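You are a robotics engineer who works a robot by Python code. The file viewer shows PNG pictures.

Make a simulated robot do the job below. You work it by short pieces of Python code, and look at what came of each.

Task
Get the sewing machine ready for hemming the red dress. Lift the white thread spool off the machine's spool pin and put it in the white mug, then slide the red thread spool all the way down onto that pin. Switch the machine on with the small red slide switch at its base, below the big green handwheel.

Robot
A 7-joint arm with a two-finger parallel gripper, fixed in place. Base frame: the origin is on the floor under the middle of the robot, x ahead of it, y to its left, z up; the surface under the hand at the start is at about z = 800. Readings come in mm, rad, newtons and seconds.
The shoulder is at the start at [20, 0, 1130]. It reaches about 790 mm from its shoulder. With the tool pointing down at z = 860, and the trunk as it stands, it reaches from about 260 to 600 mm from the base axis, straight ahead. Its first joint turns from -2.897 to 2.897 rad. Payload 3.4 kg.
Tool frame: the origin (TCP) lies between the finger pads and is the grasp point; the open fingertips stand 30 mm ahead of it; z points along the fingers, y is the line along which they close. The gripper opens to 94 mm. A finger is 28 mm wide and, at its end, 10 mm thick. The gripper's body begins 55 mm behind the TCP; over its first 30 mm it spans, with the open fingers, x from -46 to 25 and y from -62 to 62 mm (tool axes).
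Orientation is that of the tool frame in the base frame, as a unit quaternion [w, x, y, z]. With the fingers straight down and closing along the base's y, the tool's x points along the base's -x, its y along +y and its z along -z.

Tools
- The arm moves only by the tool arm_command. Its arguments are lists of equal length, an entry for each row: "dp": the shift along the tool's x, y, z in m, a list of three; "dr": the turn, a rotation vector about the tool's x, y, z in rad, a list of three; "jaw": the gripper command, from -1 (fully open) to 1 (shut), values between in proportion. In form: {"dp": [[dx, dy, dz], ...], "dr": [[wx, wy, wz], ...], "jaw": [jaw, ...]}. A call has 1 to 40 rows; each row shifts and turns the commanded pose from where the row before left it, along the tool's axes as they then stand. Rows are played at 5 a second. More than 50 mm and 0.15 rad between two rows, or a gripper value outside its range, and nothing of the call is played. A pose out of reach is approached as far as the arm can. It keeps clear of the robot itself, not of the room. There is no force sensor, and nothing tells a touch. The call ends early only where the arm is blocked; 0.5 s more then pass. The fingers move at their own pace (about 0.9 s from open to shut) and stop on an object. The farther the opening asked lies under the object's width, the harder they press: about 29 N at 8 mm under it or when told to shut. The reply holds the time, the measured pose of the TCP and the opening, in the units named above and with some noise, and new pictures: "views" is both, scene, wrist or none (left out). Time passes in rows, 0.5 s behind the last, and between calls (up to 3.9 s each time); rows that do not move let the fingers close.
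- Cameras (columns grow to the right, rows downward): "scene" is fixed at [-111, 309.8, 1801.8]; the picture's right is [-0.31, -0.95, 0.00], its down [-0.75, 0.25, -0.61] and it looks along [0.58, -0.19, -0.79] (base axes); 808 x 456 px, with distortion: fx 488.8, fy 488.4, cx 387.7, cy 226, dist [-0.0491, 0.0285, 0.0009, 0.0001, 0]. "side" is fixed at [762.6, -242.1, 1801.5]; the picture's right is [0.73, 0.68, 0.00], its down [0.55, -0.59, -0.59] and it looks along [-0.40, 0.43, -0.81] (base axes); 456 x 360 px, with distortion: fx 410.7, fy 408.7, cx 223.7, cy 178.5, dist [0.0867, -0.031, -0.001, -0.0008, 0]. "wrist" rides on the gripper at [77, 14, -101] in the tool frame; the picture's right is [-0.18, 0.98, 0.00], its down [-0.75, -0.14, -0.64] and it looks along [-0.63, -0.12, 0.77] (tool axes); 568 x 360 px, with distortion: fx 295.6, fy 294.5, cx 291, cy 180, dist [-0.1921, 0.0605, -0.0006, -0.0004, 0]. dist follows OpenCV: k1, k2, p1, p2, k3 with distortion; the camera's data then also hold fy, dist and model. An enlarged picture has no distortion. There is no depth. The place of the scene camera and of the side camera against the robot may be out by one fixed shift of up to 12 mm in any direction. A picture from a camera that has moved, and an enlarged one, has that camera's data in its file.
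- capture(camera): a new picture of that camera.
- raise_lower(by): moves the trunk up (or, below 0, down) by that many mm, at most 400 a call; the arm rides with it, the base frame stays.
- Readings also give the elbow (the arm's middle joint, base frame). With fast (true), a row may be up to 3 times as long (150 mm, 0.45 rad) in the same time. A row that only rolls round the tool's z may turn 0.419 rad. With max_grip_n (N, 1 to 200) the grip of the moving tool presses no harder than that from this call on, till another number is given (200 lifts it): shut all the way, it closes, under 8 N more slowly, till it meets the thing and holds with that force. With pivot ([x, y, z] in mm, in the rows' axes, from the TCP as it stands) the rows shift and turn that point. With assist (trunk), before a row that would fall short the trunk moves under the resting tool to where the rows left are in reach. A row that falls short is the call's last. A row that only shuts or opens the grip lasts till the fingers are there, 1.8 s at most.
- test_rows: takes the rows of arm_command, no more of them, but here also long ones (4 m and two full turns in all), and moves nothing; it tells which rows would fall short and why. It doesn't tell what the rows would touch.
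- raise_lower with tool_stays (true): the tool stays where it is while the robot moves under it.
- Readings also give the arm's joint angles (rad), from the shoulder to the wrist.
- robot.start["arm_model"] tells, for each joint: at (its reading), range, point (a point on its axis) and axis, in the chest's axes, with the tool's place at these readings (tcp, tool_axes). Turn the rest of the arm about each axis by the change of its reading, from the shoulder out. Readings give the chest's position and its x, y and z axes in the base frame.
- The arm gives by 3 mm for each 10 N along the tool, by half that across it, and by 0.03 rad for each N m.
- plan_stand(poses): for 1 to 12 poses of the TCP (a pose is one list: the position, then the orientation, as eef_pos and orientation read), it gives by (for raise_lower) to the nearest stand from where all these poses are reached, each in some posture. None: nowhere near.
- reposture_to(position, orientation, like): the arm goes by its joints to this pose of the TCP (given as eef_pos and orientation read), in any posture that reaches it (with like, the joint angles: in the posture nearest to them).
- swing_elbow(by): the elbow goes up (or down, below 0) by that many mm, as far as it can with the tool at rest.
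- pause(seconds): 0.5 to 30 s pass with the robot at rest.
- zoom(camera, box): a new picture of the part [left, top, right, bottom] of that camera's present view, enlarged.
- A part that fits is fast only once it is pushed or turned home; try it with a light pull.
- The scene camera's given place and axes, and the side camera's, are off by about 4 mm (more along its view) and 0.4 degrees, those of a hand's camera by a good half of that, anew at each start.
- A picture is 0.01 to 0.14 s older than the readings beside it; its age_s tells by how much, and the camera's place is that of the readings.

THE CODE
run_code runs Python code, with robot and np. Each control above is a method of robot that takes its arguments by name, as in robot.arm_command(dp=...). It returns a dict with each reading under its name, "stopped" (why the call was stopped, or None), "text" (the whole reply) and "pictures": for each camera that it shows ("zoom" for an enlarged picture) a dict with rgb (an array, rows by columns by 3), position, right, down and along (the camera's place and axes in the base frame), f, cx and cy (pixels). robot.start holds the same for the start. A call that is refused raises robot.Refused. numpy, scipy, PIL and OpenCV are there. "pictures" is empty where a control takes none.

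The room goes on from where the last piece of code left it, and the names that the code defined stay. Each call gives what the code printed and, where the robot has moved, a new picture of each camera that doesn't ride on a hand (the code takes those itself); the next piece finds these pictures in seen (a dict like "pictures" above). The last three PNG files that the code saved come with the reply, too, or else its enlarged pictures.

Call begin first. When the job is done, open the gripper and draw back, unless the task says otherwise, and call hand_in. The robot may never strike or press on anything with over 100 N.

Request:
begin()

```text
The code runs in /workdir/runs/start0.
time_s: 0.0
eef_pos: [344.9, 38.0, 1342.3]
orientation: [-0.001, 0.0, 1.0, -0.001]
grip_width: 94.0
joint angles: [-0.246, 0.176, -0.15, 1.103, 0.089, 1.866, 0.014]
elbow: [108.2, 18.1, 1441.5]
trunk travel left (down, up): [-250.0, 136.0]
chest position: [0.6, 1.0, 1128.7]
chest axes: [[1.0, 0.0, -0.0011], [0.0, 1.0, -0.0009], [0.0011, 0.0009, 1.0]]
at 0 s; pictures: scene, side
```

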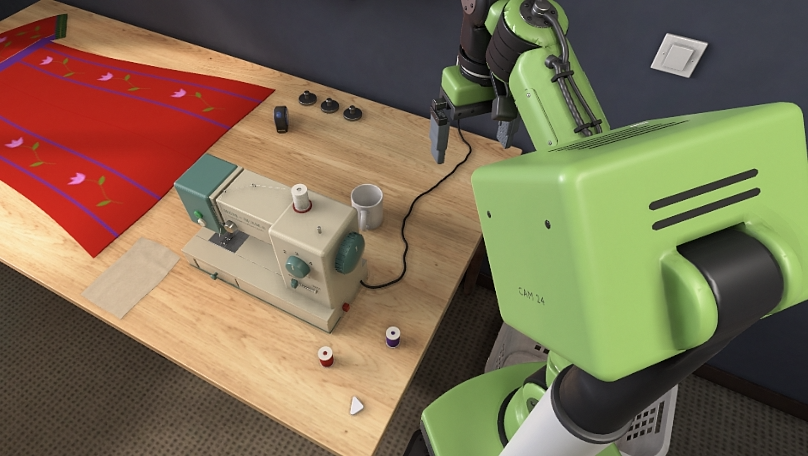

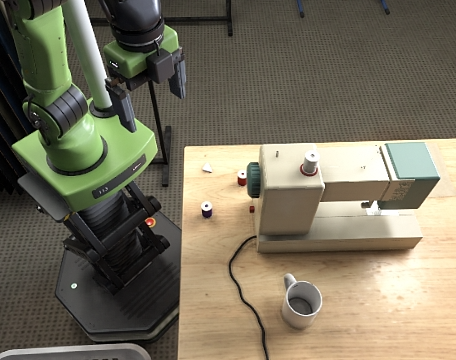

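```python
import numpy as np
from PIL import Image
print(robot.start.keys())
for k,v in robot.start.items():
    if k!='pictures': print(k, v)
for k,p in robot.start['pictures'].items():
    print(k,{a:b for a,b in p.items() if a!='rgb'})
z=robot.zoom(camera='scene',box=[260,160,420,280]); Image.fromarray(z['pictures']['zoom']['rgb']).save('a.png')
print({a:b for a,b in z['pictures']['zoom'].items() if a!='rgb'})
z=robot.zoom(camera='scene',box=[280,270,440,420]); Image.fromarray(z['pictures']['zoom']['rgb']).save('b.png')
z=robot.zoom(camera='side',box=[190,130,350,330]); Image.fromarray(z['pictures']['zoom']['rgb']).save('c.png')
```

```text
dict_keys(['stopped', 'text', 'time_s', 'eef_pos', 'orientation', 'grip_width', 'joint angles', 'elbow', 'trunk travel left (down, up)', 'chest position', 'chest axes', 'pictures', 'arm_model'])
stopped None
text time_s: 0.0
eef_pos: [344.9, 38.0, 1342.3]
orientation: [-0.001, 0.0, 1.0, -0.001]
grip_width: 94.0
joint angles: [-0.246, 0.176, -0.15, 1.103, 0.089, 1.866, 0.014]
elbow: [108.2, 18.1, 1441.5]
trunk travel left (down, up): [-250.0, 136.0]
chest position: [0.6, 1.0, 1128.7]
chest axes: [[1.0, 0.0, -0.0011], [0.0, 1.0, -0.0009], [0.0011, 0.0009, 1.0]]
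time_s 0.0
eef_pos [344.9, 38.0, 1342.3]
orientation [-0.001, 0.0, 1.0, -0.001]
grip_width 94.0
joint angles [-0.246, 0.176, -0.15, 1.103, 0.089, 1.866, 0.014]
elbow [108.2, 18.1, 1441.5]
trunk travel left (down, up) [-250.0, 136.0]
chest position [0.6, 1.0, 1128.7]
chest axes [[1.0, 0.0, -0.0011], [0.0, 1.0, -0.0009], [0.0011, 0.0009, 1.0]]
arm_model {'at': [-0.24574, 0.17593, -0.14923, 1.10252, 0.08954, 1.86611, 0.01309], 'range': [[-2.86234, 2.86234], [-1.46608, 2.05949], [-2.56563, 2.56563], [0.03491, 2.56563], [-1.46608, 1.46608], [-2.00713, 2.00713], [-3.00197, 3.00197]], 'point': [[19.0, -0.8, -153.5], [18.8, -1.0, 0.8], [35.1, 3.1, 95.9], [106.9, 15.7, 311.9], [273.1, 34.3, 398.7], [341.8, 35.2, 419.7], [341.8, 35.3, 349.7]], 'axis': [[0.0011, 0.0009, -1.0], [-0.2432, 0.97, 0.0006], [0.1687, 0.0417, 0.9848], [-0.0985, 0.9948, -0.0253], [0.292, 0.0046, -0.9564], [-0.0131, 0.9999, 0.0008], [0.0011, 0.0008, -1.0]], 'slides': [False, False, False, False, False, False, False], 'tcp': [342.0, 35.4, 214.7], 'tool_axes': [[-1.0, 0.0, -0.0011], [0.0, 1.0, 0.0008], [0.0011, 0.0008, -1.0]]}
scene {'position': array([-111. ,  309.8, 1801.8]), 'right': array([-0.3111, -0.9504,  0.    ]), 'down': array([-0.7497,  0.2454, -0.6146]), 'along': array([ 0.5841, -0.1912, -0.7888]), 'f': 488.8, 'cx': 387.7, 'cy': 226.0, 'fy': 488.4, 'dist': array([-0.0491,  0.0285,  0.0009,  0.0001,  0.    ]), 'model': 'radial', 'age_s': 0.12}
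wrist {'position': array([ 267.5,   52.2, 1444.4]), 'right': array([ 0.1839,  0.9829, -0.0014]), 'down': array([ 0.7542, -0.1402,  0.6415]), 'along': array([ 0.6304, -0.119 , -0.7671]), 'f': 295.6, 'cx': 291.0, 'cy': 180.0, 'fy': 294.5, 'dist': array([-0.1921,  0.0605, -0.0006, -0.0004,  0.    ]), 'model': 'radial', 'age_s': 0.107}
side {'position': array([ 762.6, -242.1, 1801.5]), 'right': array([0.7288, 0.6847, 0.    ]), 'down': array([ 0.5549, -0.5907, -0.5857]), 'along': array([-0.401 ,  0.4269, -0.8105]), 'f': 410.7, 'cx': 223.7, 'cy': 178.5, 'fy': 408.7, 'dist': array([ 0.0867, -0.031 , -0.001 , -0.0008,  0.    ]), 'model': 'radial', 'age_s': 0.125}
{'position': array([-111. ,  309.8, 1801.8]), 'right': array([-0.3111, -0.9504,  0.    ]), 'down': array([-0.7497,  0.2454, -0.6146]), 'along': array([ 0.5841, -0.1912, -0.7888]), 'f': 1845.7, 'cx': 584.9, 'cy': 250.5, 'age_s': 0.12}
at 0 s; pictures: a.png, b.png, c.png
```

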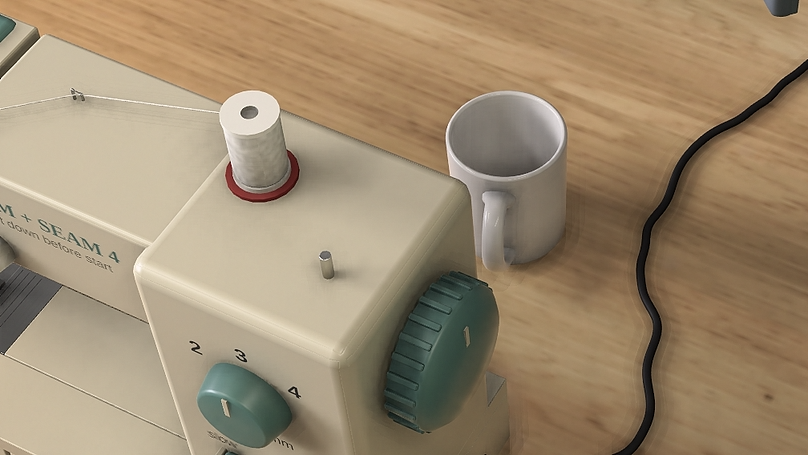

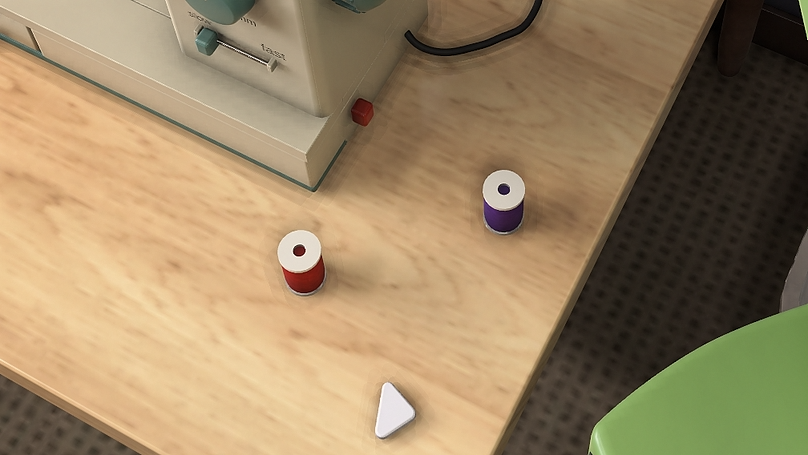

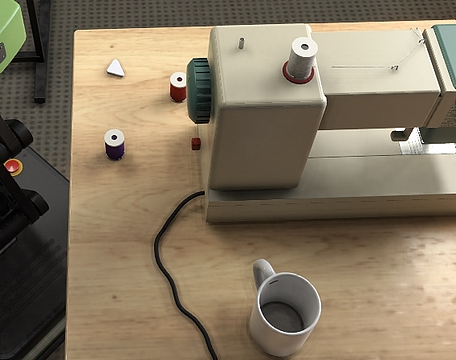

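```python
import cv2
from scipy.spatial.transform import Rotation as Rot
def ray(p,u,v):
    fx=p['f']; fy=p.get('fy',fx)
    if 'dist' in p and p['dist'] is not None:
        K=np.array([[fx,0,p['cx']],[0,fy,p['cy']],[0,0,1.]])
        x,y=cv2.undistortPointsIter(np.array([[[u,v]]],float),K,np.array(p['dist'],float),None,None,(3,100,1e-9))[0,0]
    else:
        x=(u-p['cx'])/fx; y=(v-p['cy'])/fy
    d=np.array(p['along'])+x*np.array(p['right'])+y*np.array(p['down'])
    return np.array(p['position'],float), d/np.linalg.norm(d)
def proj(p,X):
    d=np.array(X,float)-p['position']
    c=np.array([d@p['right'],d@p['down'],d@p['along']])
    x,y=c[0]/c[2],c[1]/c[2]
    if 'dist' in p and p['dist'] is not None:
        k1,k2,p1,p2,k3=p['dist']; r2=x*x+y*y
        f=1+k1*r2+k2*r2*r2+k3*r2**3
        x,y=x*f+2*p1*x*y+p2*(r2+2*x*x), y*f+p1*(r2+2*y*y)+2*p2*x*y
    return np.array([p['cx']+p['f']*x,p['cy']+p.get('fy',p['f'])*y])
def tri(rays):
    A=np.zeros((3,3));b=np.zeros(3)
    for o,d in rays:
        M=np.eye(3)-np.outer(d,d);A+=M;b+=M@o
    X=np.linalg.solve(A,b)
    return X,[float(np.round(np.linalg.norm(np.cross(X-o,d)),2)) for o,d in rays]
def onz(r,z):
    o,d=r; return o+d*(z-o[2])/d[2]
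def zoom(cam,box,name=None):
    z=robot.zoom(camera=cam,box=[int(b) for b in box])['pictures']['zoom']
    if name: Image.fromarray(z['rgb']).save(name)
    return z
np.set_printoptions(precision=2,suppress=True)
za=zoom('scene',[260,160,420,280]); zb=zoom('scene',[280,270,440,420]); zc=zoom('side',[190,130,350,330])
print('white top',tri([ray(za,249.5,112),ray(zc,304,47)]))
print('winder top',tri([ray(za,325,255),ray(zc,241,39)]))
print('mug top',tri([ray(za,507,134),ray(zc,289,302)]))
print('red top',tri([ray(zb,299.5,250.5),ray(zc,179,79)]))
print('purple top',tri([ray(zb,504,189),ray(zc,114,137)]))
print('switch',tri([ray(zb,362,110),ray(zc,196,143)]))
print('chalk',tri([ray(zb,394,411),ray(zc,116,68)]))
z1=zoom('scene',[325,285,375,330],'a.png')
z2=zoom('side',[230,160,290,230],'b.png')
z3=zoom('side',[280,135,345,195],'c.png')
```

```text
white top (array([ 523.56,  278.64, 1128.47]), [3.1, 3.1])
winder top (array([ 448.82,  260.99, 1097.43]), [2.33, 2.33])
mug top (array([669.03, 112.47, 898.1 ]), [4.51, 4.51])
red top (array([319.3 , 306.19, 851.12]), [1.89, 1.89])
purple top (array([319.49, 158.65, 849.5 ]), [1.65, 1.65])
switch (array([414.49, 237.43, 843.96]), [2.49, 2.49])
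chalk (array([208.3 , 273.29, 811.83]), [2.39, 2.39])
at 0 s; pictures: a.png, b.png, c.png
```

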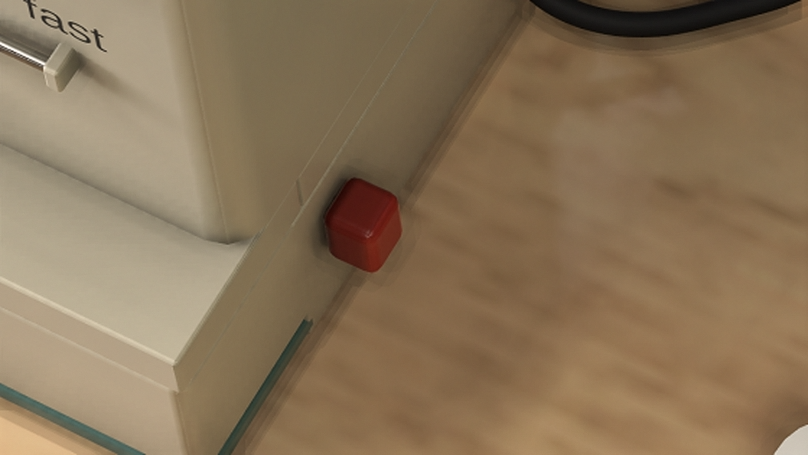

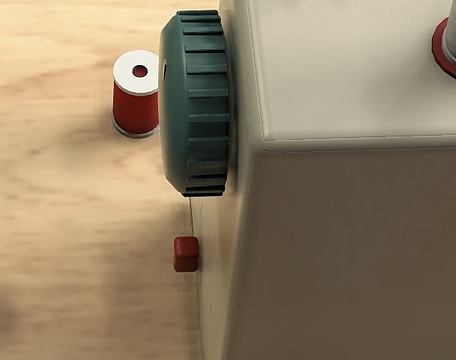

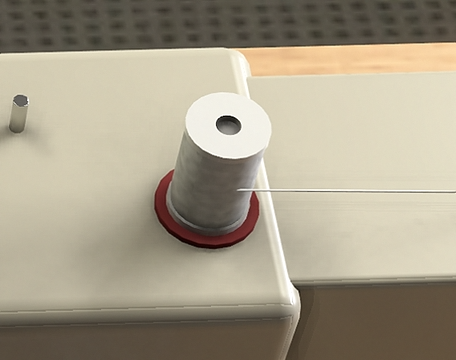

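```python
w=robot.capture(camera='wrist')['pictures']['wrist']; Image.fromarray(w['rgb']).save('a.png')
def Rq(q): return Rot.from_quat([q[1],q[2],q[3],q[0]]).as_matrix()
def qR(R):
    x,y,z,w=Rot.from_matrix(R).as_quat(); return [float(w),float(x),float(y),float(z)]
def frame(az,tilt,flip=False):
    # tool z: tilt deg from straight down toward azimuth az; y horizontal. flip False: camera on near/lower side
    a=np.radians(az);t=np.radians(tilt)
    h=np.array([np.cos(a),np.sin(a),0]); z=h*np.sin(t)+np.array([0,0,-1.])*np.cos(t)
    y=np.array([-np.sin(a),np.cos(a),0.])
    if flip: y=-y
    x=np.cross(y,z)
    return np.column_stack([x,y,z])
print(frame(0,0))
for name,P in [('white',[524,279,1110]),('whiteup',[524,279,1190]),('mug',[669,112,900]),('red',[319,306,830])]:
    az=np.degrees(np.arctan2(P[1],P[0]))
    for tilt in (0,10,20,30,45):
        r=robot.plan_stand(poses=[P+qR(frame(az,tilt))])
        print(name,tilt,r['text'][:200].replace('\n',' | '))
```

```text
[[-1. -0.  0.]
 [ 0.  1.  0.]
 [-0.  0. -1.]]
white 0 by: None
white 10 by: 100.0
white 20 by: 100.0
white 30 by: 100.0
white 45 by: 0.0
whiteup 0 by: None
whiteup 10 by: None
whiteup 20 by: 100.0
whiteup 30 by: 100.0
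whiteup 45 by: 100.0
mug 0 by: None
mug 10 by: None
mug 20 by: None
mug 30 by: None
mug 45 by: -100.0
red 0 by: 0.0
red 10 by: 0.0
red 20 by: 0.0
red 30 by: 0.0
red 45 by: 0.0
at 0 s; pictures: scene, side, a.png
```

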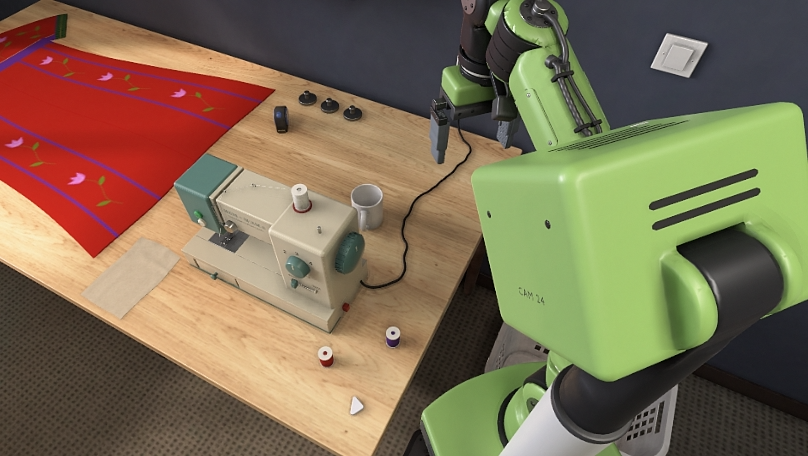

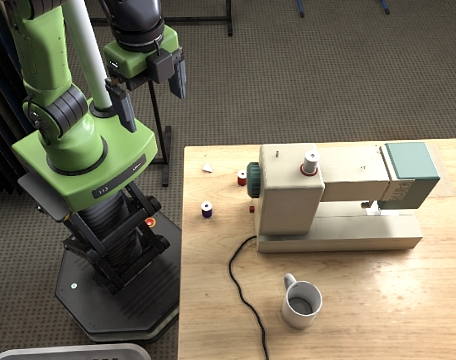

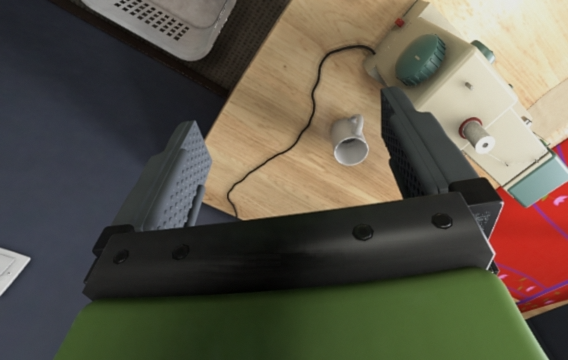

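```python
from scipy.optimize import least_squares
AM=robot.start['arm_model']
q0=np.array(AM['at']);PT=np.array(AM['point']);AX=np.array(AM['axis']);AX/=np.linalg.norm(AX,axis=1)[:,None];RG=np.array(AM['range'])
def fk(q,cz=1128.7,allp=False):
    R=np.eye(3);t=np.zeros(3);pts=[]
    for i in range(7):
        pts.append(R@PT[i]+t)
        Ri=Rot.from_rotvec(AX[i]*(q[i]-q0[i])).as_matrix()
        t=R@(PT[i]-Ri@PT[i])+t;R=R@Ri
    C=np.array([[1,0,-0.0011],[0,1,-0.0009],[0.0011,0.0009,1]]).T;c=np.array([0.6,1.0,cz])
    P=C@(R@np.array(AM['tcp'])+t)+c;Rt=C@R@np.array(AM['tool_axes']).T
    if allp: return P,Rt,[C@p+c for p in pts]
    return P,Rt
print(fk(q0))
def ik(P,R,cz,qi=None,m=0.03):
    qi=q0 if qi is None else np.array(qi)
    def f(q):
        p,r=fk(q,cz);return np.r_[p-P,200*Rot.from_matrix(r@R.T).as_rotvec(),0.3*(q-qi)]
    s=least_squares(f,np.clip(qi,RG[:,0]+m+1e-3,RG[:,1]-m-1e-3),bounds=(RG[:,0]+m,RG[:,1]-m))
    return s.x,np.linalg.norm(s.fun[:6])
for name,P in [('mug',[669,112,890]),('white',[524,279,1130]),('whiteup',[524,279,1200])]:
    az=np.degrees(np.arctan2(P[1],P[0]-20))
    for tilt in (0,10,20,25,30,35,40):
        out=[]
        for cz in (930,1000,1060,1130,1200,1260):
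            q,e=ik(np.array(P),frame(az,tilt),cz);out.append(round(e,1))
        print(name,tilt,out)
```

```text
(array([ 342.84,   36.59, 1342.99]), array([[-1.,  0.,  0.],
       [-0.,  1., -0.],
       [ 0., -0., -1.]]))
mug 0 [np.float64(67.5), np.float64(57.9), np.float64(53.8), np.float64(54.2), np.float64(60.2), np.float64(70.0)]
mug 10 [np.float64(42.6), np.float64(33.0), np.float64(29.0), np.float64(29.7), np.float64(36.4), np.float64(47.1)]
mug 20 [np.float64(17.7), np.float64(8.2), np.float64(4.5), np.float64(5.8), np.float64(13.4), np.float64(25.3)]
mug 25 [np.float64(5.3), np.float64(0.0), np.float64(0.0), np.float64(0.0), np.float64(2.2), np.float64(15.0)]
mug 30 [np.float64(0.0), np.float64(0.0), np.float64(0.0), np.float64(0.0), np.float64(0.0), np.float64(5.1)]
mug 35 [np.float64(0.0), np.float64(0.0), np.float64(0.0), np.float64(0.0), np.float64(0.0), np.float64(0.0)]
mug 40 [np.float64(0.0), np.float64(0.0), np.float64(0.0), np.float64(0.0), np.float64(0.0), np.float64(0.0)]
white 0 [np.float64(89.7), np.float64(61.1), np.float64(40.1), np.float64(20.4), np.float64(6.3), np.float64(0.0)]
white 10 [np.float64(65.3), np.float64(36.6), np.float64(15.6), np.float64(0.0), np.float64(0.0), np.float64(0.0)]
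white 20 [np.float64(40.6), np.float64(12.0), np.float64(0.0), np.float64(0.0), np.float64(0.0), np.float64(0.0)]
white 25 [np.float64(28.2), np.float64(0.0), np.float64(0.0), np.float64(0.0), np.float64(0.0), np.float64(0.0)]
white 30 [np.float64(15.7), np.float64(0.0), np.float64(0.0), np.float64(0.0), np.float64(0.0), np.float64(0.0)]
white 35 [np.float64(3.2), np.float64(0.0), np.float64(0.0), np.float64(0.0), np.float64(0.0), np.float64(0.0)]
white 40 [np.float64(0.0), np.float64(0.0), np.float64(0.0), np.float64(0.0), np.float64(0.0), np.float64(0.0)]
whiteup 0 [np.float64(122.1), np.float64(89.7), np.float64(64.9), np.float64(40.1), np.float64(20.4), np.float64(7.9)]
whiteup 10 [np.float64(97.6), np.float64(65.3), np.float64(40.5), np.float64(15.6), np.float64(0.0), np.float64(0.0)]
whiteup 20 [np.float64(72.9), np.float64(40.6), np.float64(15.8), np.float64(0.0), np.float64(0.0), np.float64(0.0)]
whiteup 25 [np.float64(60.5), np.float64(28.2), np.float64(3.4), np.float64(0.0), np.float64(0.0), np.float64(0.0)]
whiteup 30 [np.float64(48.0), np.float64(15.7), np.float64(0.0), np.float64(0.0), np.float64(0.0), np.float64(0.0)]
whiteup 35 [np.float64(35.5), np.float64(3.2), np.float64(0.0), np.float64(0.0), np.float64(0.0), np.float64(0.0)]
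whiteup 40 [np.float64(23.0), np.float64(0.0), np.float64(0.0), np.float64(0.0), np.float64(0.0), np.float64(0.0)]
at 0 s; pictures: none, as the robot has not moved
```

```python
S={'P':np.array(robot.start['eef_pos']),'R':Rq(robot.start['orientation']),'jaw':-1.0,'last':robot.start}
def upd(r):
    S['last']=r; S['P']=np.array(r['eef_pos']); S['R']=Rq(r['orientation'])
def rows_to(P0,R0,wps,step=25,astep=0.1):
    dp=[];dr=[]
    P=P0.copy();R=R0.copy()
    for (P1,R1) in wps:
        P1=np.array(P1,float)
        rv=Rot.from_matrix(R.T@R1).as_rotvec()
        n=max(1,int(np.ceil(max(np.linalg.norm(P1-P)/step,np.linalg.norm(rv)/astep))))
        d=(P1-P)/n
        for i in range(n):
            dp.append((R.T@d/1000).tolist());dr.append((rv/n).tolist())
            P=P+d;R=R@Rot.from_rotvec(rv/n).as_matrix()
    return dp,dr
def show(r):
    print('P',np.array(r['eef_pos']),'grip',r['grip_width'],'q',np.array(r['joint angles']),'elbow',r['elbow'],'cz',r['chest position'][2],'stopped',r['stopped'])
def test(wps):
    dp,dr=rows_to(S['P'],S['R'],wps,step=45,astep=0.14)
    r=robot.test_rows(dp=dp,dr=dr,jaw=[S['jaw']]*len(dp)); print(r['text']); return r
def go(wps,step=25,astep=0.1,views='none',quiet=False,**kw):
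    dp,dr=rows_to(S['P'],S['R'],wps,step,astep)
    for i in range(0,len(dp),40):
        r=robot.arm_command(dp=dp[i:i+40],dr=dr[i:i+40],jaw=[S['jaw']]*len(dp[i:i+40]),views=views,**kw)
        upd(r)
        if r['stopped']: print(r['text']);break
    P1,R1=wps[-1]
    if not quiet:
        show(r);print(' err',S['P']-np.array(P1),np.degrees(Rot.from_matrix(S['R']@R1.T).as_rotvec()))
    return r
def wrist(name=None):
    r=robot.capture(camera='wrist'); w=r['pictures']['wrist']
    if name: Image.fromarray(w['rgb']).save(name)
    return w
r=robot.raise_lower(by=100); upd(r); print(r['text'])
AZ=29.0
R30=frame(AZ,30)
test([([450,200,1300],frame(AZ,20))])
for tilt in (30,33,36,39,42):
    for z in (890,920):
        r=robot.plan_stand(poses=[[669,112,z]+qR(frame(10,tilt))]); print(tilt,z,r['text'][:60].replace('\n',' | '))
```

```text
time_s: 1.8
eef_pos: [346.1, 36.9, 1442.2]
orientation: [-0.001, 0.0, 1.0, -0.001]
grip_width: 94.0
joint angles: [-0.25, 0.175, -0.154, 1.108, 0.091, 1.864, 0.01]
elbow: [109.1, 17.5, 1541.7]
trunk travel left (down, up): [-350.0, 36.0]
chest position: [1.4, 0.6, 1229.4]
chest axes: [[1.0, 0.0, -0.0011], [0.0, 1.0, -0.0008], [0.0011, 0.0008, 1.0]]
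every row is in reach
30 890 by: None
30 920 by: None
33 890 by: -100.0
33 920 by: -100.0
36 890 by: -100.0
36 920 by: -100.0
39 890 by: -200.0
39 920 by: -100.0
42 890 by: -200.0
42 920 by: -100.0
at 2 s; pictures: scene, side
```

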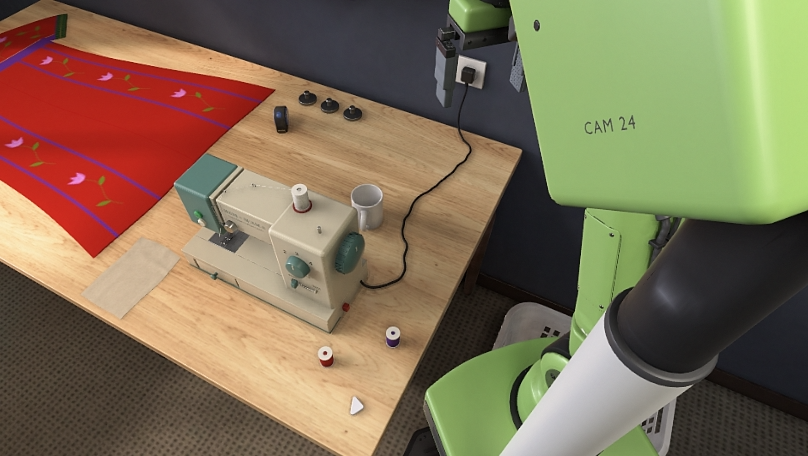

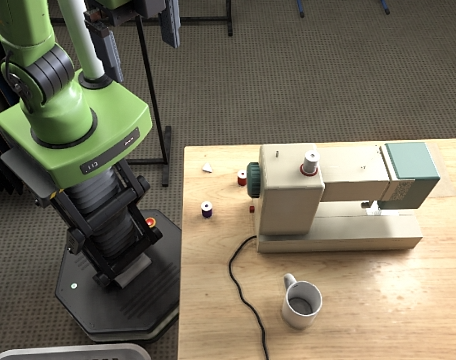

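```python
r=go([([430,170,1330],frame(AZ,10))])
w1=wrist('a.png')
r=go([([470,250,1230],frame(AZ,15))])
w2=wrist('b.png')
```

```text
P [ 429.   170.4 1332.4] grip 94.0 q [-0.33  0.36  0.1   1.28  0.07  1.32 -0.16] elbow [158.0, 49.0, 1518.7] cz 1229.2 stopped None
 err [-1.   0.4  2.4] [ 0.02 -0.07  0.19]
P [ 468.1  250.3 1230.6] grip 94.0 q [-0.45  0.58  0.12  1.33  0.13  0.97 -0.07] elbow [199.5, 91.3, 1481.9] cz 1229.2 stopped None
 err [-1.9  0.3  0.6] [ 0.15  0.22 -0.36]
at 6 s; pictures: scene, side, a.png, b.png
```

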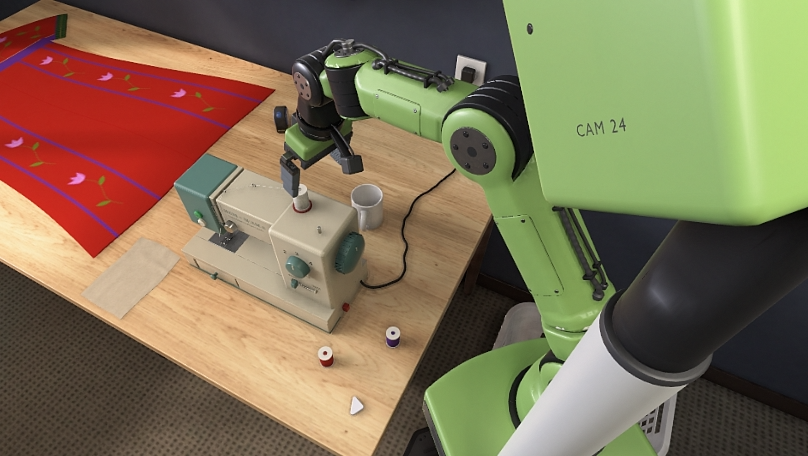

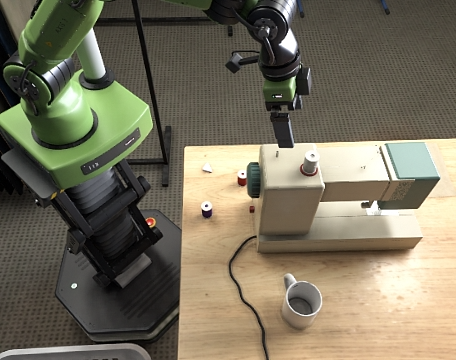

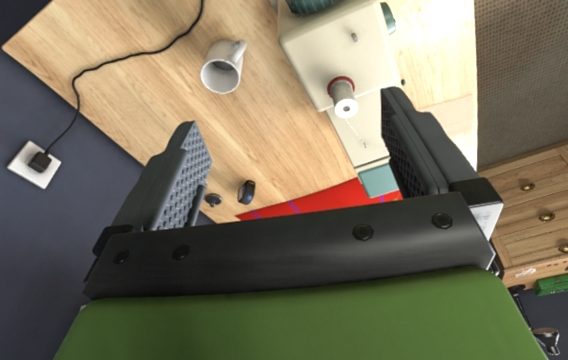

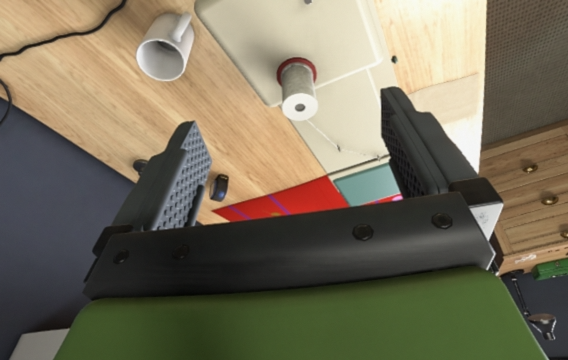

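```python
Ps=[];Rs=[]
for i in range(6):
    r=robot.capture(camera='wrist')
    p=r['pictures']['wrist']
    print({k:v for k,v in r.items() if k not in('pictures','text')} if i==0 else '', p['position'],p['along']*100)
print(tri([ray(w1,346,108),ray(w2,300,107)]))
zw2=zoom('wrist',[250,45,350,135],'a.png')
zm2=zoom('wrist',[115,5,215,95],'b.png')
print({a:b for a,b in zw2.items() if a!='rgb'},zw2['rgb'].shape)
```

```text
{'stopped': None, 'taken': ''} [ 372.9  214.8 1309.3] [ 76.34  28.78 -57.82]
 [ 372.9  214.8 1309.3] [ 76.34  28.78 -57.82]
 [ 372.9  214.8 1309.3] [ 76.34  28.78 -57.82]
 [ 372.9  214.8 1309.3] [ 76.34  28.78 -57.82]
 [ 372.9  214.8 1309.3] [ 76.34  28.78 -57.82]
 [ 372.9  214.8 1309.3] [ 76.34  28.78 -57.82]
(array([ 523.73,  283.55, 1115.54]), [1.26, 1.26])
{'position': array([ 372.9,  214.8, 1309.3]), 'right': array([-0.32,  0.95,  0.05]), 'down': array([0.56, 0.14, 0.81]), 'along': array([ 0.76,  0.29, -0.58]), 'f': 1090.1, 'cx': 248.6, 'cy': 524.6, 'age_s': 0.111} (357, 568, 3)
at 6 s; pictures: a.png, b.png
```

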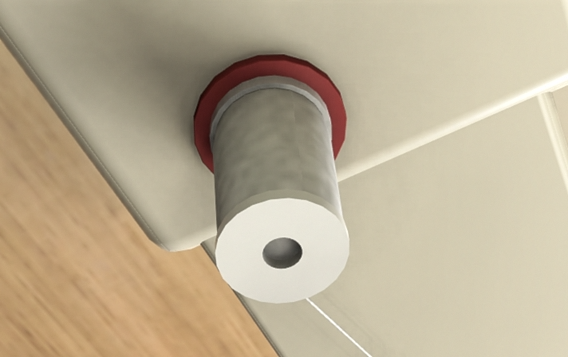

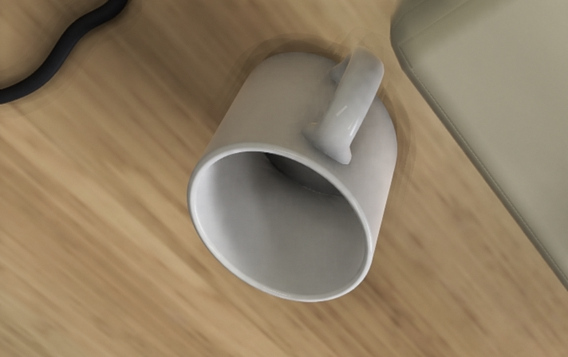

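```python
def zoom_at(cam,X,half=45,name=None,asp=1.0):
    p=robot.capture(camera=cam)['pictures'][cam]
    u,v=proj(p,X);H,W=p['rgb'].shape[:2]
    hw=half*asp
    u=np.clip(u,hw,W-hw);v=np.clip(v,half,H-half)
    return zoom(cam,[u-hw,v-half,u+hw,v+half],name)
W0=np.array([523.7,282,1120])
r=go([([490,225,1190],frame(AZ+22,30))])
zw3=zoom_at('wrist',W0-[0,0,20],55,'a.png')
r=go([([475,280,1190],frame(AZ-22,30))])
zw4=zoom_at('wrist',W0-[0,0,20],55,'b.png')
r=go([([492,264,1175],frame(AZ,30))])
zw5=zoom_at('wrist',W0-[0,0,20],55,'c.png')
```

```text
P [ 491.1  225.2 1188.1] grip 94.0 q [-0.2   0.56  0.15  1.62 -0.23  0.5  -0.43] elbow [218.9, 46.2, 1481.1] cz 1229.2 stopped None
 err [ 1.1  0.2 -1.9] [ 0.15 -0.25  0.14]
P [ 474.6  278.9 1192.9] grip 94.0 q [-0.61  0.59  0.16  1.54  0.43  0.52  0.29] elbow [185.9, 126.4, 1479.8] cz 1229.2 stopped None
 err [-0.4 -1.1  2.9] [0.09 0.15 0.15]
P [ 493.3  264.6 1175.7] grip 94.0 q [-0.42  0.6   0.16  1.61  0.12  0.41 -0.05] elbow [207.6, 89.4, 1477.9] cz 1229.2 stopped None
 err [1.3 0.6 0.7] [-0.3   0.01 -0.19]
at 11 s; pictures: scene, side, a.png, b.png, c.png
```

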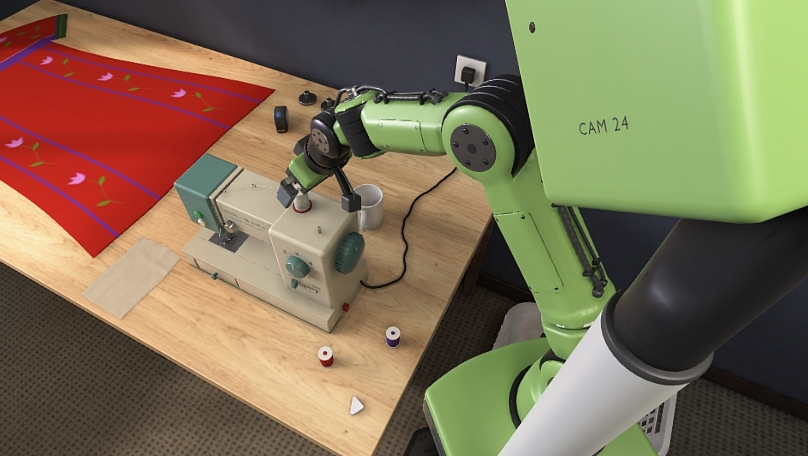

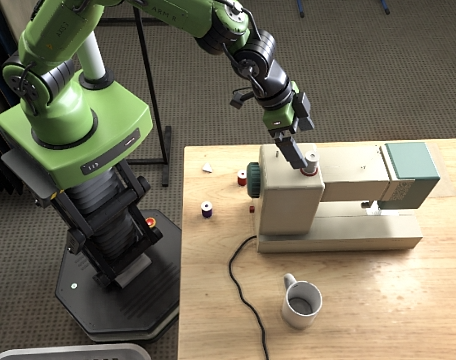

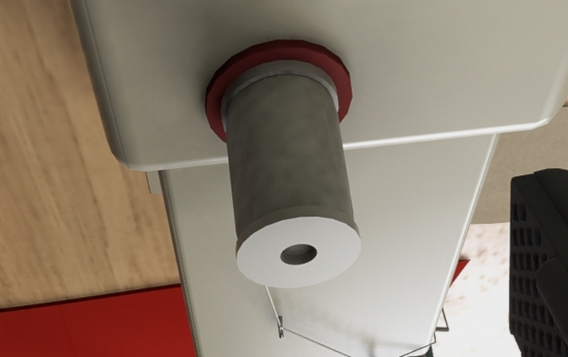

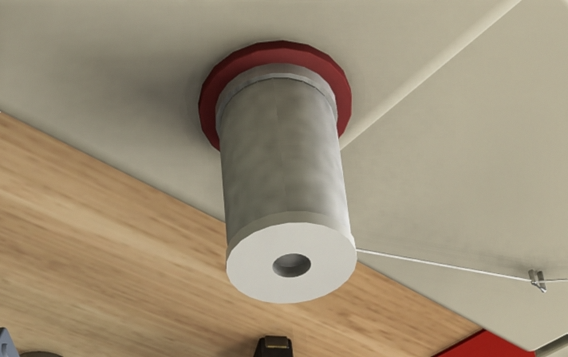

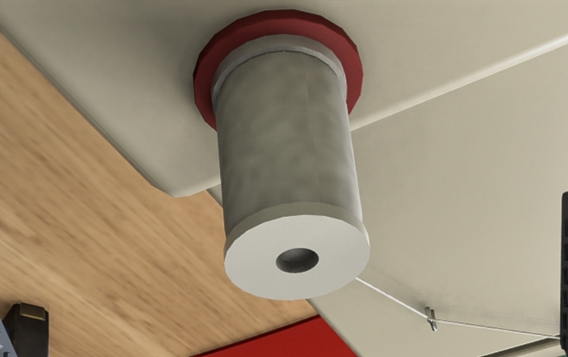

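```python
obs=[(zw2,282.5,252.5),(zw3,298.5,254.3),(zw4,291.7,265),(zw5,297.3,260.2)]
X,e=tri([ray(*o) for o in obs]);print(X,e)
X,e=tri([ray(*o) for o in obs]+[ray(w1,346,108)]);print(X,e)
for o,wd in zip(obs,(134,125,130,146)):
    d=(X-o[0]['position'])@o[0]['along'];print('diam',wd*d/o[0]['f'],proj(o[0],X)-o[1:])
from PIL import ImageDraw
def circ(p,C,r,n=48,axis=(0,0,1)):
    a=np.array(axis,float);a/=np.linalg.norm(a);u=np.cross(a,[0.3,1,0.01]);u/=np.linalg.norm(u);v=np.cross(a,u)
    return [tuple(proj(p,np.array(C)+r*(np.cos(t)*u+np.sin(t)*v))) for t in np.linspace(0,2*np.pi,n+1)]
def overlay(p,circles,name,pts=(),sc=2):
    im=Image.fromarray(p['rgb']);im=im.resize((im.width*sc,im.height*sc),Image.BICUBIC);d=ImageDraw.Draw(im)
    for c in circles:
        d.line([((u+.5)*sc-.5,(v+.5)*sc-.5) for u,v in circ(p,*c)],fill=(0,255,0),width=1)
    for X in pts:
        u,v=(proj(p,X)+.5)*sc-.5;d.line([u-5,v,u+5,v],fill=(0,255,255));d.line([u,v-5,u,v+5],fill=(0,255,255))
    im.save(name)
WT=tri([ray(*o) for o in obs])[0]
overlay(zw5,[(WT,14),(WT,4.2),(WT-[0,0,45],14),(WT-[0,0,50],14)],'a.png')
```

```text
[ 521.13  281.82 1121.22] [1.05, 0.46, 1.38, 0.96]
[ 520.41  281.23 1121.47] [1.41, 0.35, 1.61, 0.62, 1.74]
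diam 29.542570122143207 [-5.99 -1.95]
diam 29.376565946036273 [1.5  0.43]
diam 29.064856457696866 [-2.26 -7.11]
diam 29.437465606182155 [0.57 3.14]
at 11 s; pictures: a.png
```

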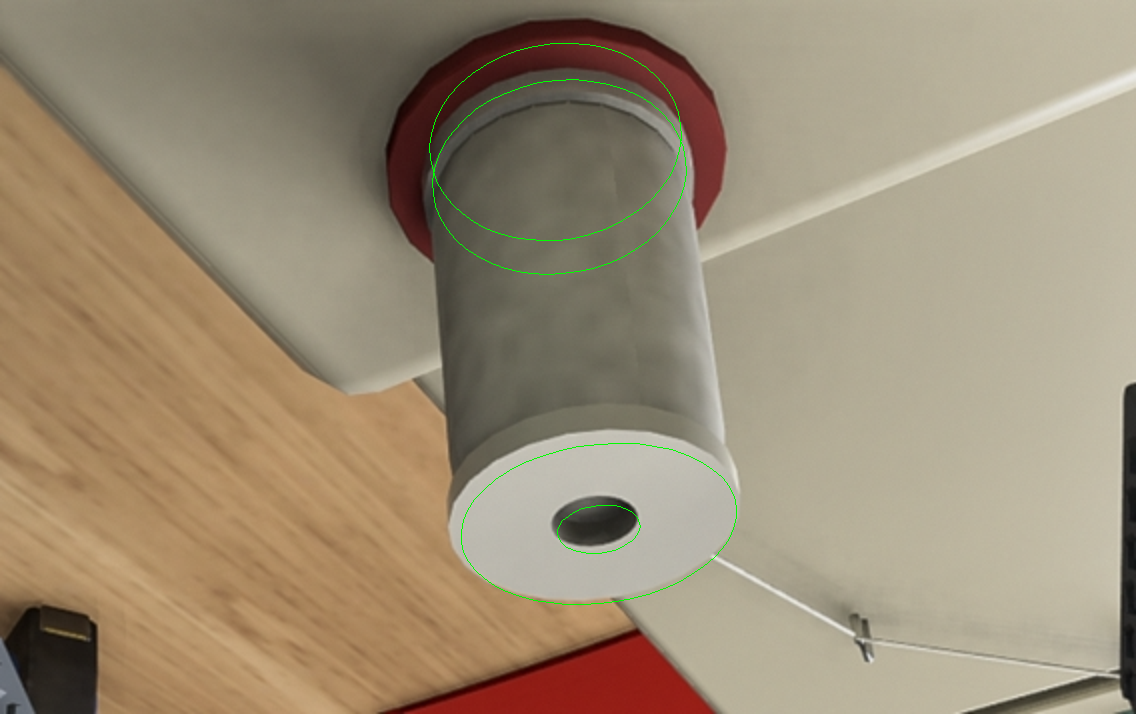

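```python
def meas(n=5):
    Ps=[];Qs=[]
    for i in range(n):
        r=robot.pause(seconds=0.5);Ps.append(r['eef_pos']);Qs.append(Rq(r['orientation']))
    S['last']=r;S['P']=np.mean(Ps,0);S['R']=Rot.from_matrix(np.array(Qs)).mean().as_matrix()
    return np.array(Ps),np.array(Qs)
Ps,Qs=meas(8);print(Ps,Ps.std(0));print(np.degrees(Rot.from_matrix(Qs@S['R'].T).as_rotvec()).std(0))
def jaw(j,n=1,**kw):
    S['jaw']=j
    r=robot.arm_command(dp=[[0,0,0]]*n,dr=[[0,0,0]]*n,jaw=[j]*n,views='none',**kw);S['last']=r;show(r);return r
def jw(mm): return 1-2*mm/94
r=jaw(jw(30),2)
w=wrist('a.png')
# camera in the tool frame
Rt=Rq(r['orientation']);Pt=np.array(r['eef_pos'])
print(Rt.T@(w['position']-Pt),Rt.T@w['right'],Rt.T@w['down'],Rt.T@w['along'])
zf=zoom('wrist',[220,70,370,220])
g=r['grip_width']/2
overlay(zf,[],'b.png',pts=[Pt+Rt@np.array([x,y,z]) for x in(-14,14) for y in (-g,g) for z in (0,30)])
```

```text
[[ 493.4  264.6 1175.7]
 [ 493.4  265.1 1175.2]
 [ 493.3  265.1 1175.2]
 [ 493.3  265.1 1175.2]
 [ 493.3  265.1 1175.2]
 [ 493.3  265.1 1175.2]
 [ 493.3  265.1 1175.2]
 [ 493.3  265.1 1175.2]] [0.04 0.17 0.17]
[0. 0. 0.]
P [ 493.5  264.9 1175.4] grip 30.1 q [-0.43  0.6   0.16  1.61  0.13  0.41 -0.05] elbow [209.6, 91.4, 1479.5] cz 1229.2 stopped None
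[  78.21   15.9  -101.72] [-0.19  0.98  0.  ] [-0.75 -0.14 -0.64] [-0.63 -0.12  0.77]
at 17 s; pictures: scene, side, a.png, b.png
```

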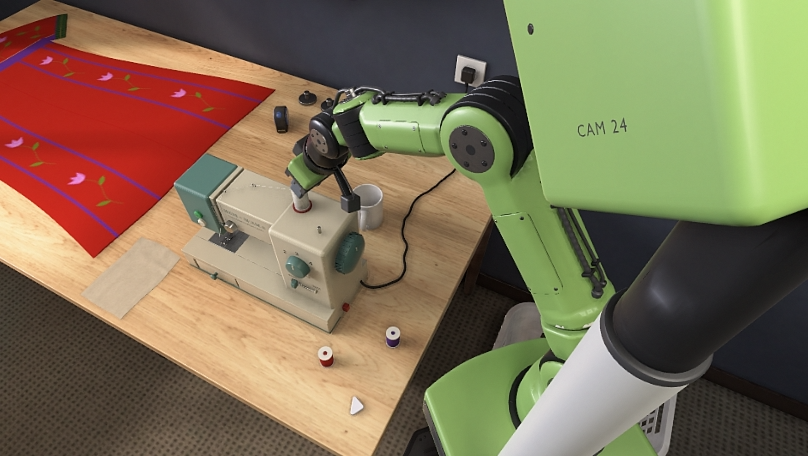

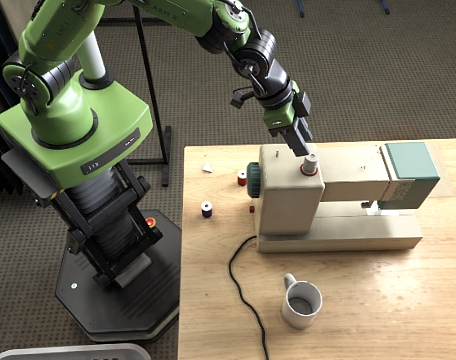

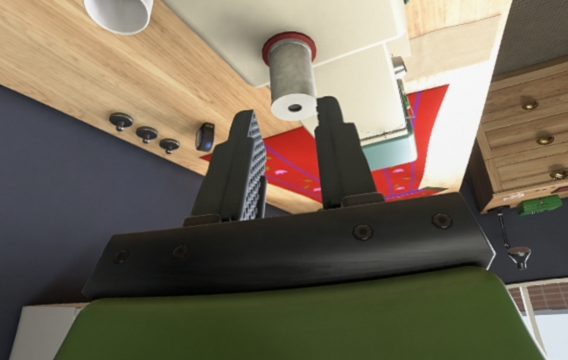

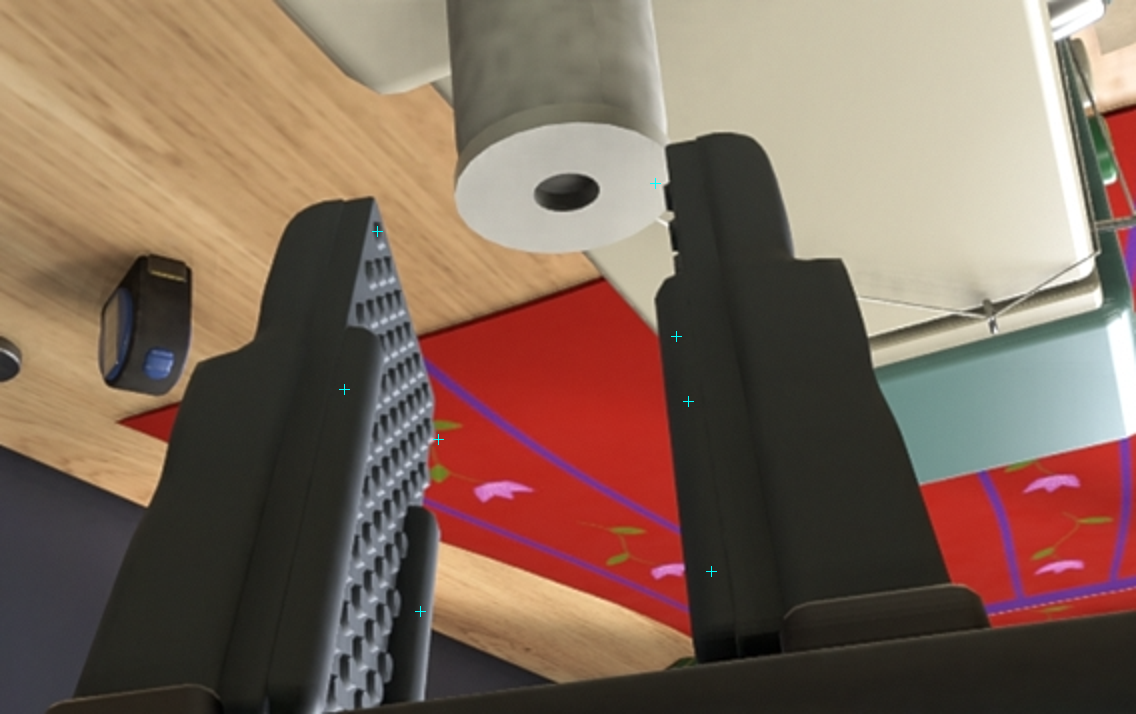

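```python
CT=np.array([77.,14.,-101.])
def toolcam(p):
    # same picture, with nominal tool-frame pose
    r=np.array([-0.1839,0.9829,0.0]);return r
print(r['text'])
res={}
for j,name in ((1,'a.png'),(-1,'b.png')):
    r=jaw(j,3);r=robot.pause(seconds=0.5)
    w=wrist()
    Rt=Rq(r['orientation']);Pt=np.array(r['eef_pos'])
    print(r['eef_pos'],r['orientation'],Rt.T@(w['position']-Pt),100*Rt.T@w['right'],100*Rt.T@w['down'],100*Rt.T@w['along'])
    zf=zoom('wrist',[220,70,370,220] if j==1 else [150,60,430,230])
    g=r['grip_width']/2
    overlay(zf,[],name,pts=[Pt+Rt@np.array([x,y,z]) for x in(-14,14) for y in (-g,g) for z in (0,30)])
    res[j]=(zf,Pt,Rt,g)
```

```text
time_s: 16.6
eef_pos: [493.5, 264.9, 1175.4]
orientation: [0.252, -0.241, 0.935, 0.059]
grip_width: 30.1
joint angles: [-0.429, 0.599, 0.159, 1.607, 0.126, 0.412, -0.049]
elbow: [209.6, 91.4, 1479.5]
joints allow a turn about the tool's z of: [3.665, -3.142]
trunk travel left (down, up): [-350.0, 36.0]
chest position: [0.4, 1.1, 1229.2]
chest axes: [[1.0, 0.0, -0.0016], [0.0, 1.0, -0.0015], [0.0016, 0.0015, 1.0]]
P [ 492.   264.6 1174.8] grip 0.0 q [-0.42  0.6   0.16  1.62  0.12  0.4  -0.04] elbow [206.0, 89.3, 1478.9] cz 1229.2 stopped None
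[492.0, 264.6, 1174.8] [0.255, -0.24, 0.935, 0.063] [  77.49   15.28 -101.41] [-18.29  98.31   0.01] [-75.61 -14.06 -63.91] [-62.83 -11.69  76.91]
P [ 492.1  264.8 1174.9] grip 93.2 q [-0.43  0.6   0.16  1.61  0.12  0.41 -0.05] elbow [209.5, 90.8, 1479.5] cz 1229.2 stopped None
[492.1, 264.8, 1174.9] [0.251, -0.24, 0.936, 0.061] [  77.91   14.54 -101.27] [-18.34  98.3   -0.12] [-75.39 -14.14 -64.16] [-63.09 -11.68  76.7 ]
at 21 s; pictures: scene, side, a.png, b.png
```

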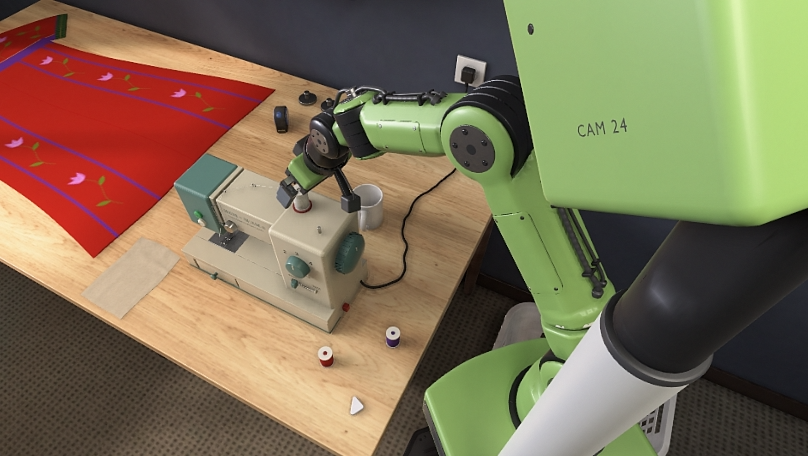

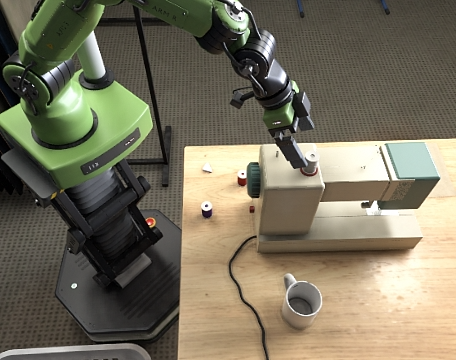

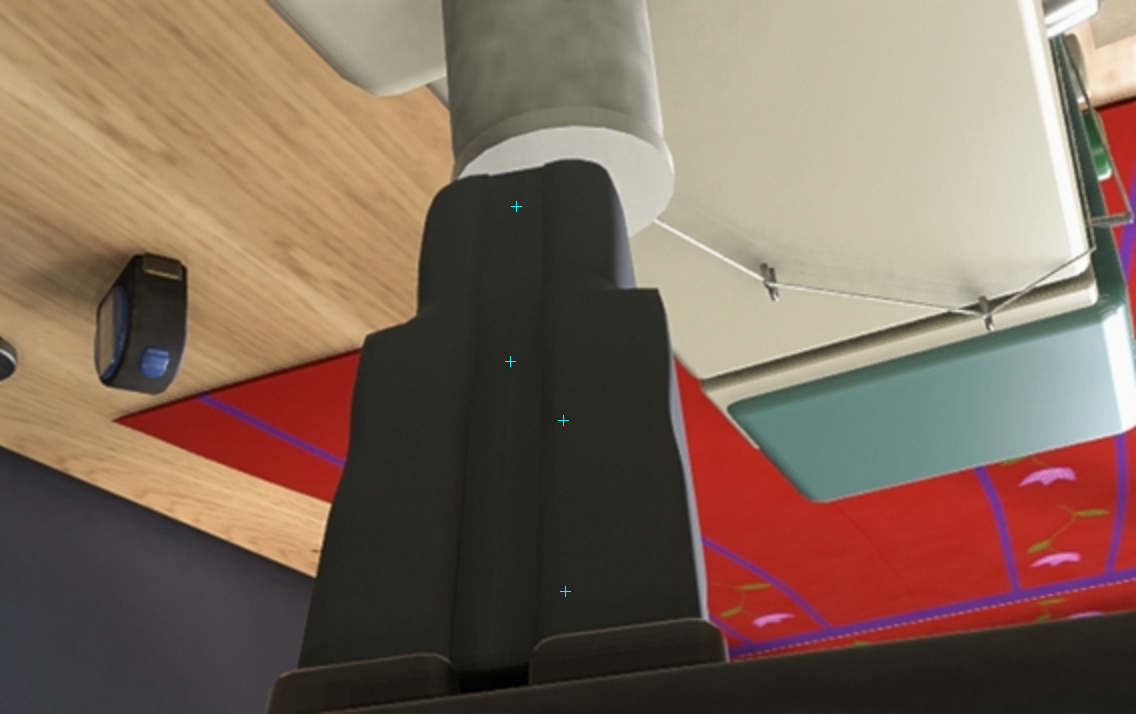

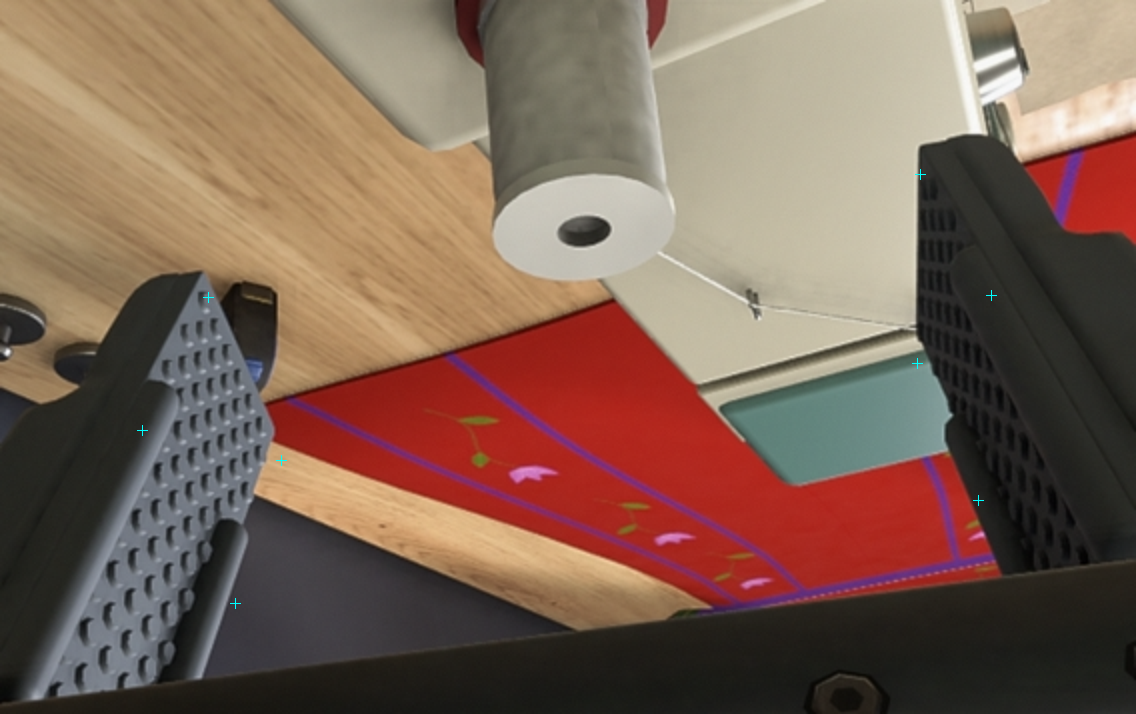

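```python
# nominal camera in tool frame
CT=np.array([77.4,14.4,-101.3])
CR=np.array([[-18.32,98.3,-0.03],[-75.45,-14.08,-64.1],[-63.0,-11.75,76.75]]).T/100
U,_,Vt=np.linalg.svd(CR);CR=U@Vt
def camR(p): return np.column_stack([p['right'],p['down'],p['along']])
def corr(p,c):
    q=dict(p);R=camR(p);q['position']=np.array(p['position'])+R@c[:3];R=R@Rot.from_rotvec(c[3:6]).as_matrix()
    q['right'],q['down'],q['along']=R.T;return q
def intool(p):
    q=dict(p);q['position']=CT.copy();q['right'],q['down'],q['along']=CR.T;return q
h=lambda u,v:((u+.5)/2-.5,(v+.5)/2-.5)
zo=intool(res[-1][0]);zs=intool(res[1][0])
fo=[(zo,(14,-47,30),h(202,271)),(zo,(-14,-47,30),h(274,432)),(zo,(14,47,30),h(920,145)),(zo,(-14,47,30),h(917,328)),
    (zs,(14,-15,30),h(373,197)),(zs,(-14,-15,30),h(434,405)),(zs,(14,15,30),h(666,145))]
obs2=obs+[(w1,346,108)]
def f(x,w=1):
    c=x[:6];out=[]
    for p,X,uv in fo:
        X=np.array(X,float);X[0]*=x[9];X[2]+=x[10]
        out+=list((proj(corr(p,c),X)-uv)/1.5)
    for p,u,v in obs2:
        o,d=ray(corr(p,c),u,v);out+=list(np.cross(x[6:9]-o,d)/0.8)
    out+=list(c[:3]/2)+list(c[3:]/0.004)+[(x[9]-1)/0.03,x[10]/1.0]
    return np.array(out)
s=least_squares(f,np.r_[np.zeros(6),WT,1,0]);print(s.x[:3],np.degrees(s.x[3:6]),s.x[6:]);print(s.fun)
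CC=s.x[:6];WTc=s.x[6:9]
```

```text
[0.48 2.9  0.62] [-0.18  0.11  0.12] [ 521.47  282.34 1125.35    0.97    0.18]
[-0.74  0.21 -0.61  0.39  0.23 -0.21  0.25  1.18  1.88 -0.51  1.56 -0.83
 -2.32  0.32  1.57 -0.37  1.1  -0.38  0.5   0.23 -0.09 -1.85 -0.18 -0.6
  1.12 -0.12 -1.12  0.34 -0.52  0.24  1.45  0.31 -0.78  0.49  0.53 -1.05
  0.18]
at 21 s; pictures: none, as the robot has not moved
```

```python
def wz(X,half=55,name=None): return corr(zoom_at('wrist',X,half,name),CC)
R30=frame(AZ,30)
G=WTc-[0,0,6]-15*R30[:,2]
print(G)
jaw(jw(64),2);upd(S['last'])
go([(G-35*R30[:,2],R30)],step=12)
go([(G,R30)],step=8)
zg=wz(WTc-[0,0,18],60)
overlay(zg,[(WTc,14.7),(WTc,4.3),(WTc-[0,0,46],14.7)],'a.png')
zoom_at('side',WTc-[0,0,10],30,'b.png');zoom_at('scene',WTc-[0,0,10],30,'c.png');
```

```text
[ 514.91  278.71 1132.34]
P [ 492.8  264.2 1174.1] grip 64.3 q [-0.43  0.6   0.16  1.61  0.12  0.41 -0.05] elbow [208.6, 89.4, 1478.0] cz 1229.2 stopped None
P [ 498.7  269.8 1162.9] grip 64.3 q [-0.43  0.64  0.16  1.58  0.12  0.39 -0.05] elbow [216.4, 95.4, 1470.1] cz 1229.2 stopped None
 err [-0.91 -0.42  0.24] [ 0.06 -0.3   0.14]
P [ 515.4  279.3 1130.3] grip 64.3 q [-0.43  0.74  0.15  1.5   0.11  0.38 -0.06] elbow [233.2, 107.9, 1446.0] cz 1229.2 stopped None
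 err [ 0.49  0.59 -2.04] [0.1  0.46 0.19]
at 24 s; pictures: scene, side, a.png, b.png, c.png
```

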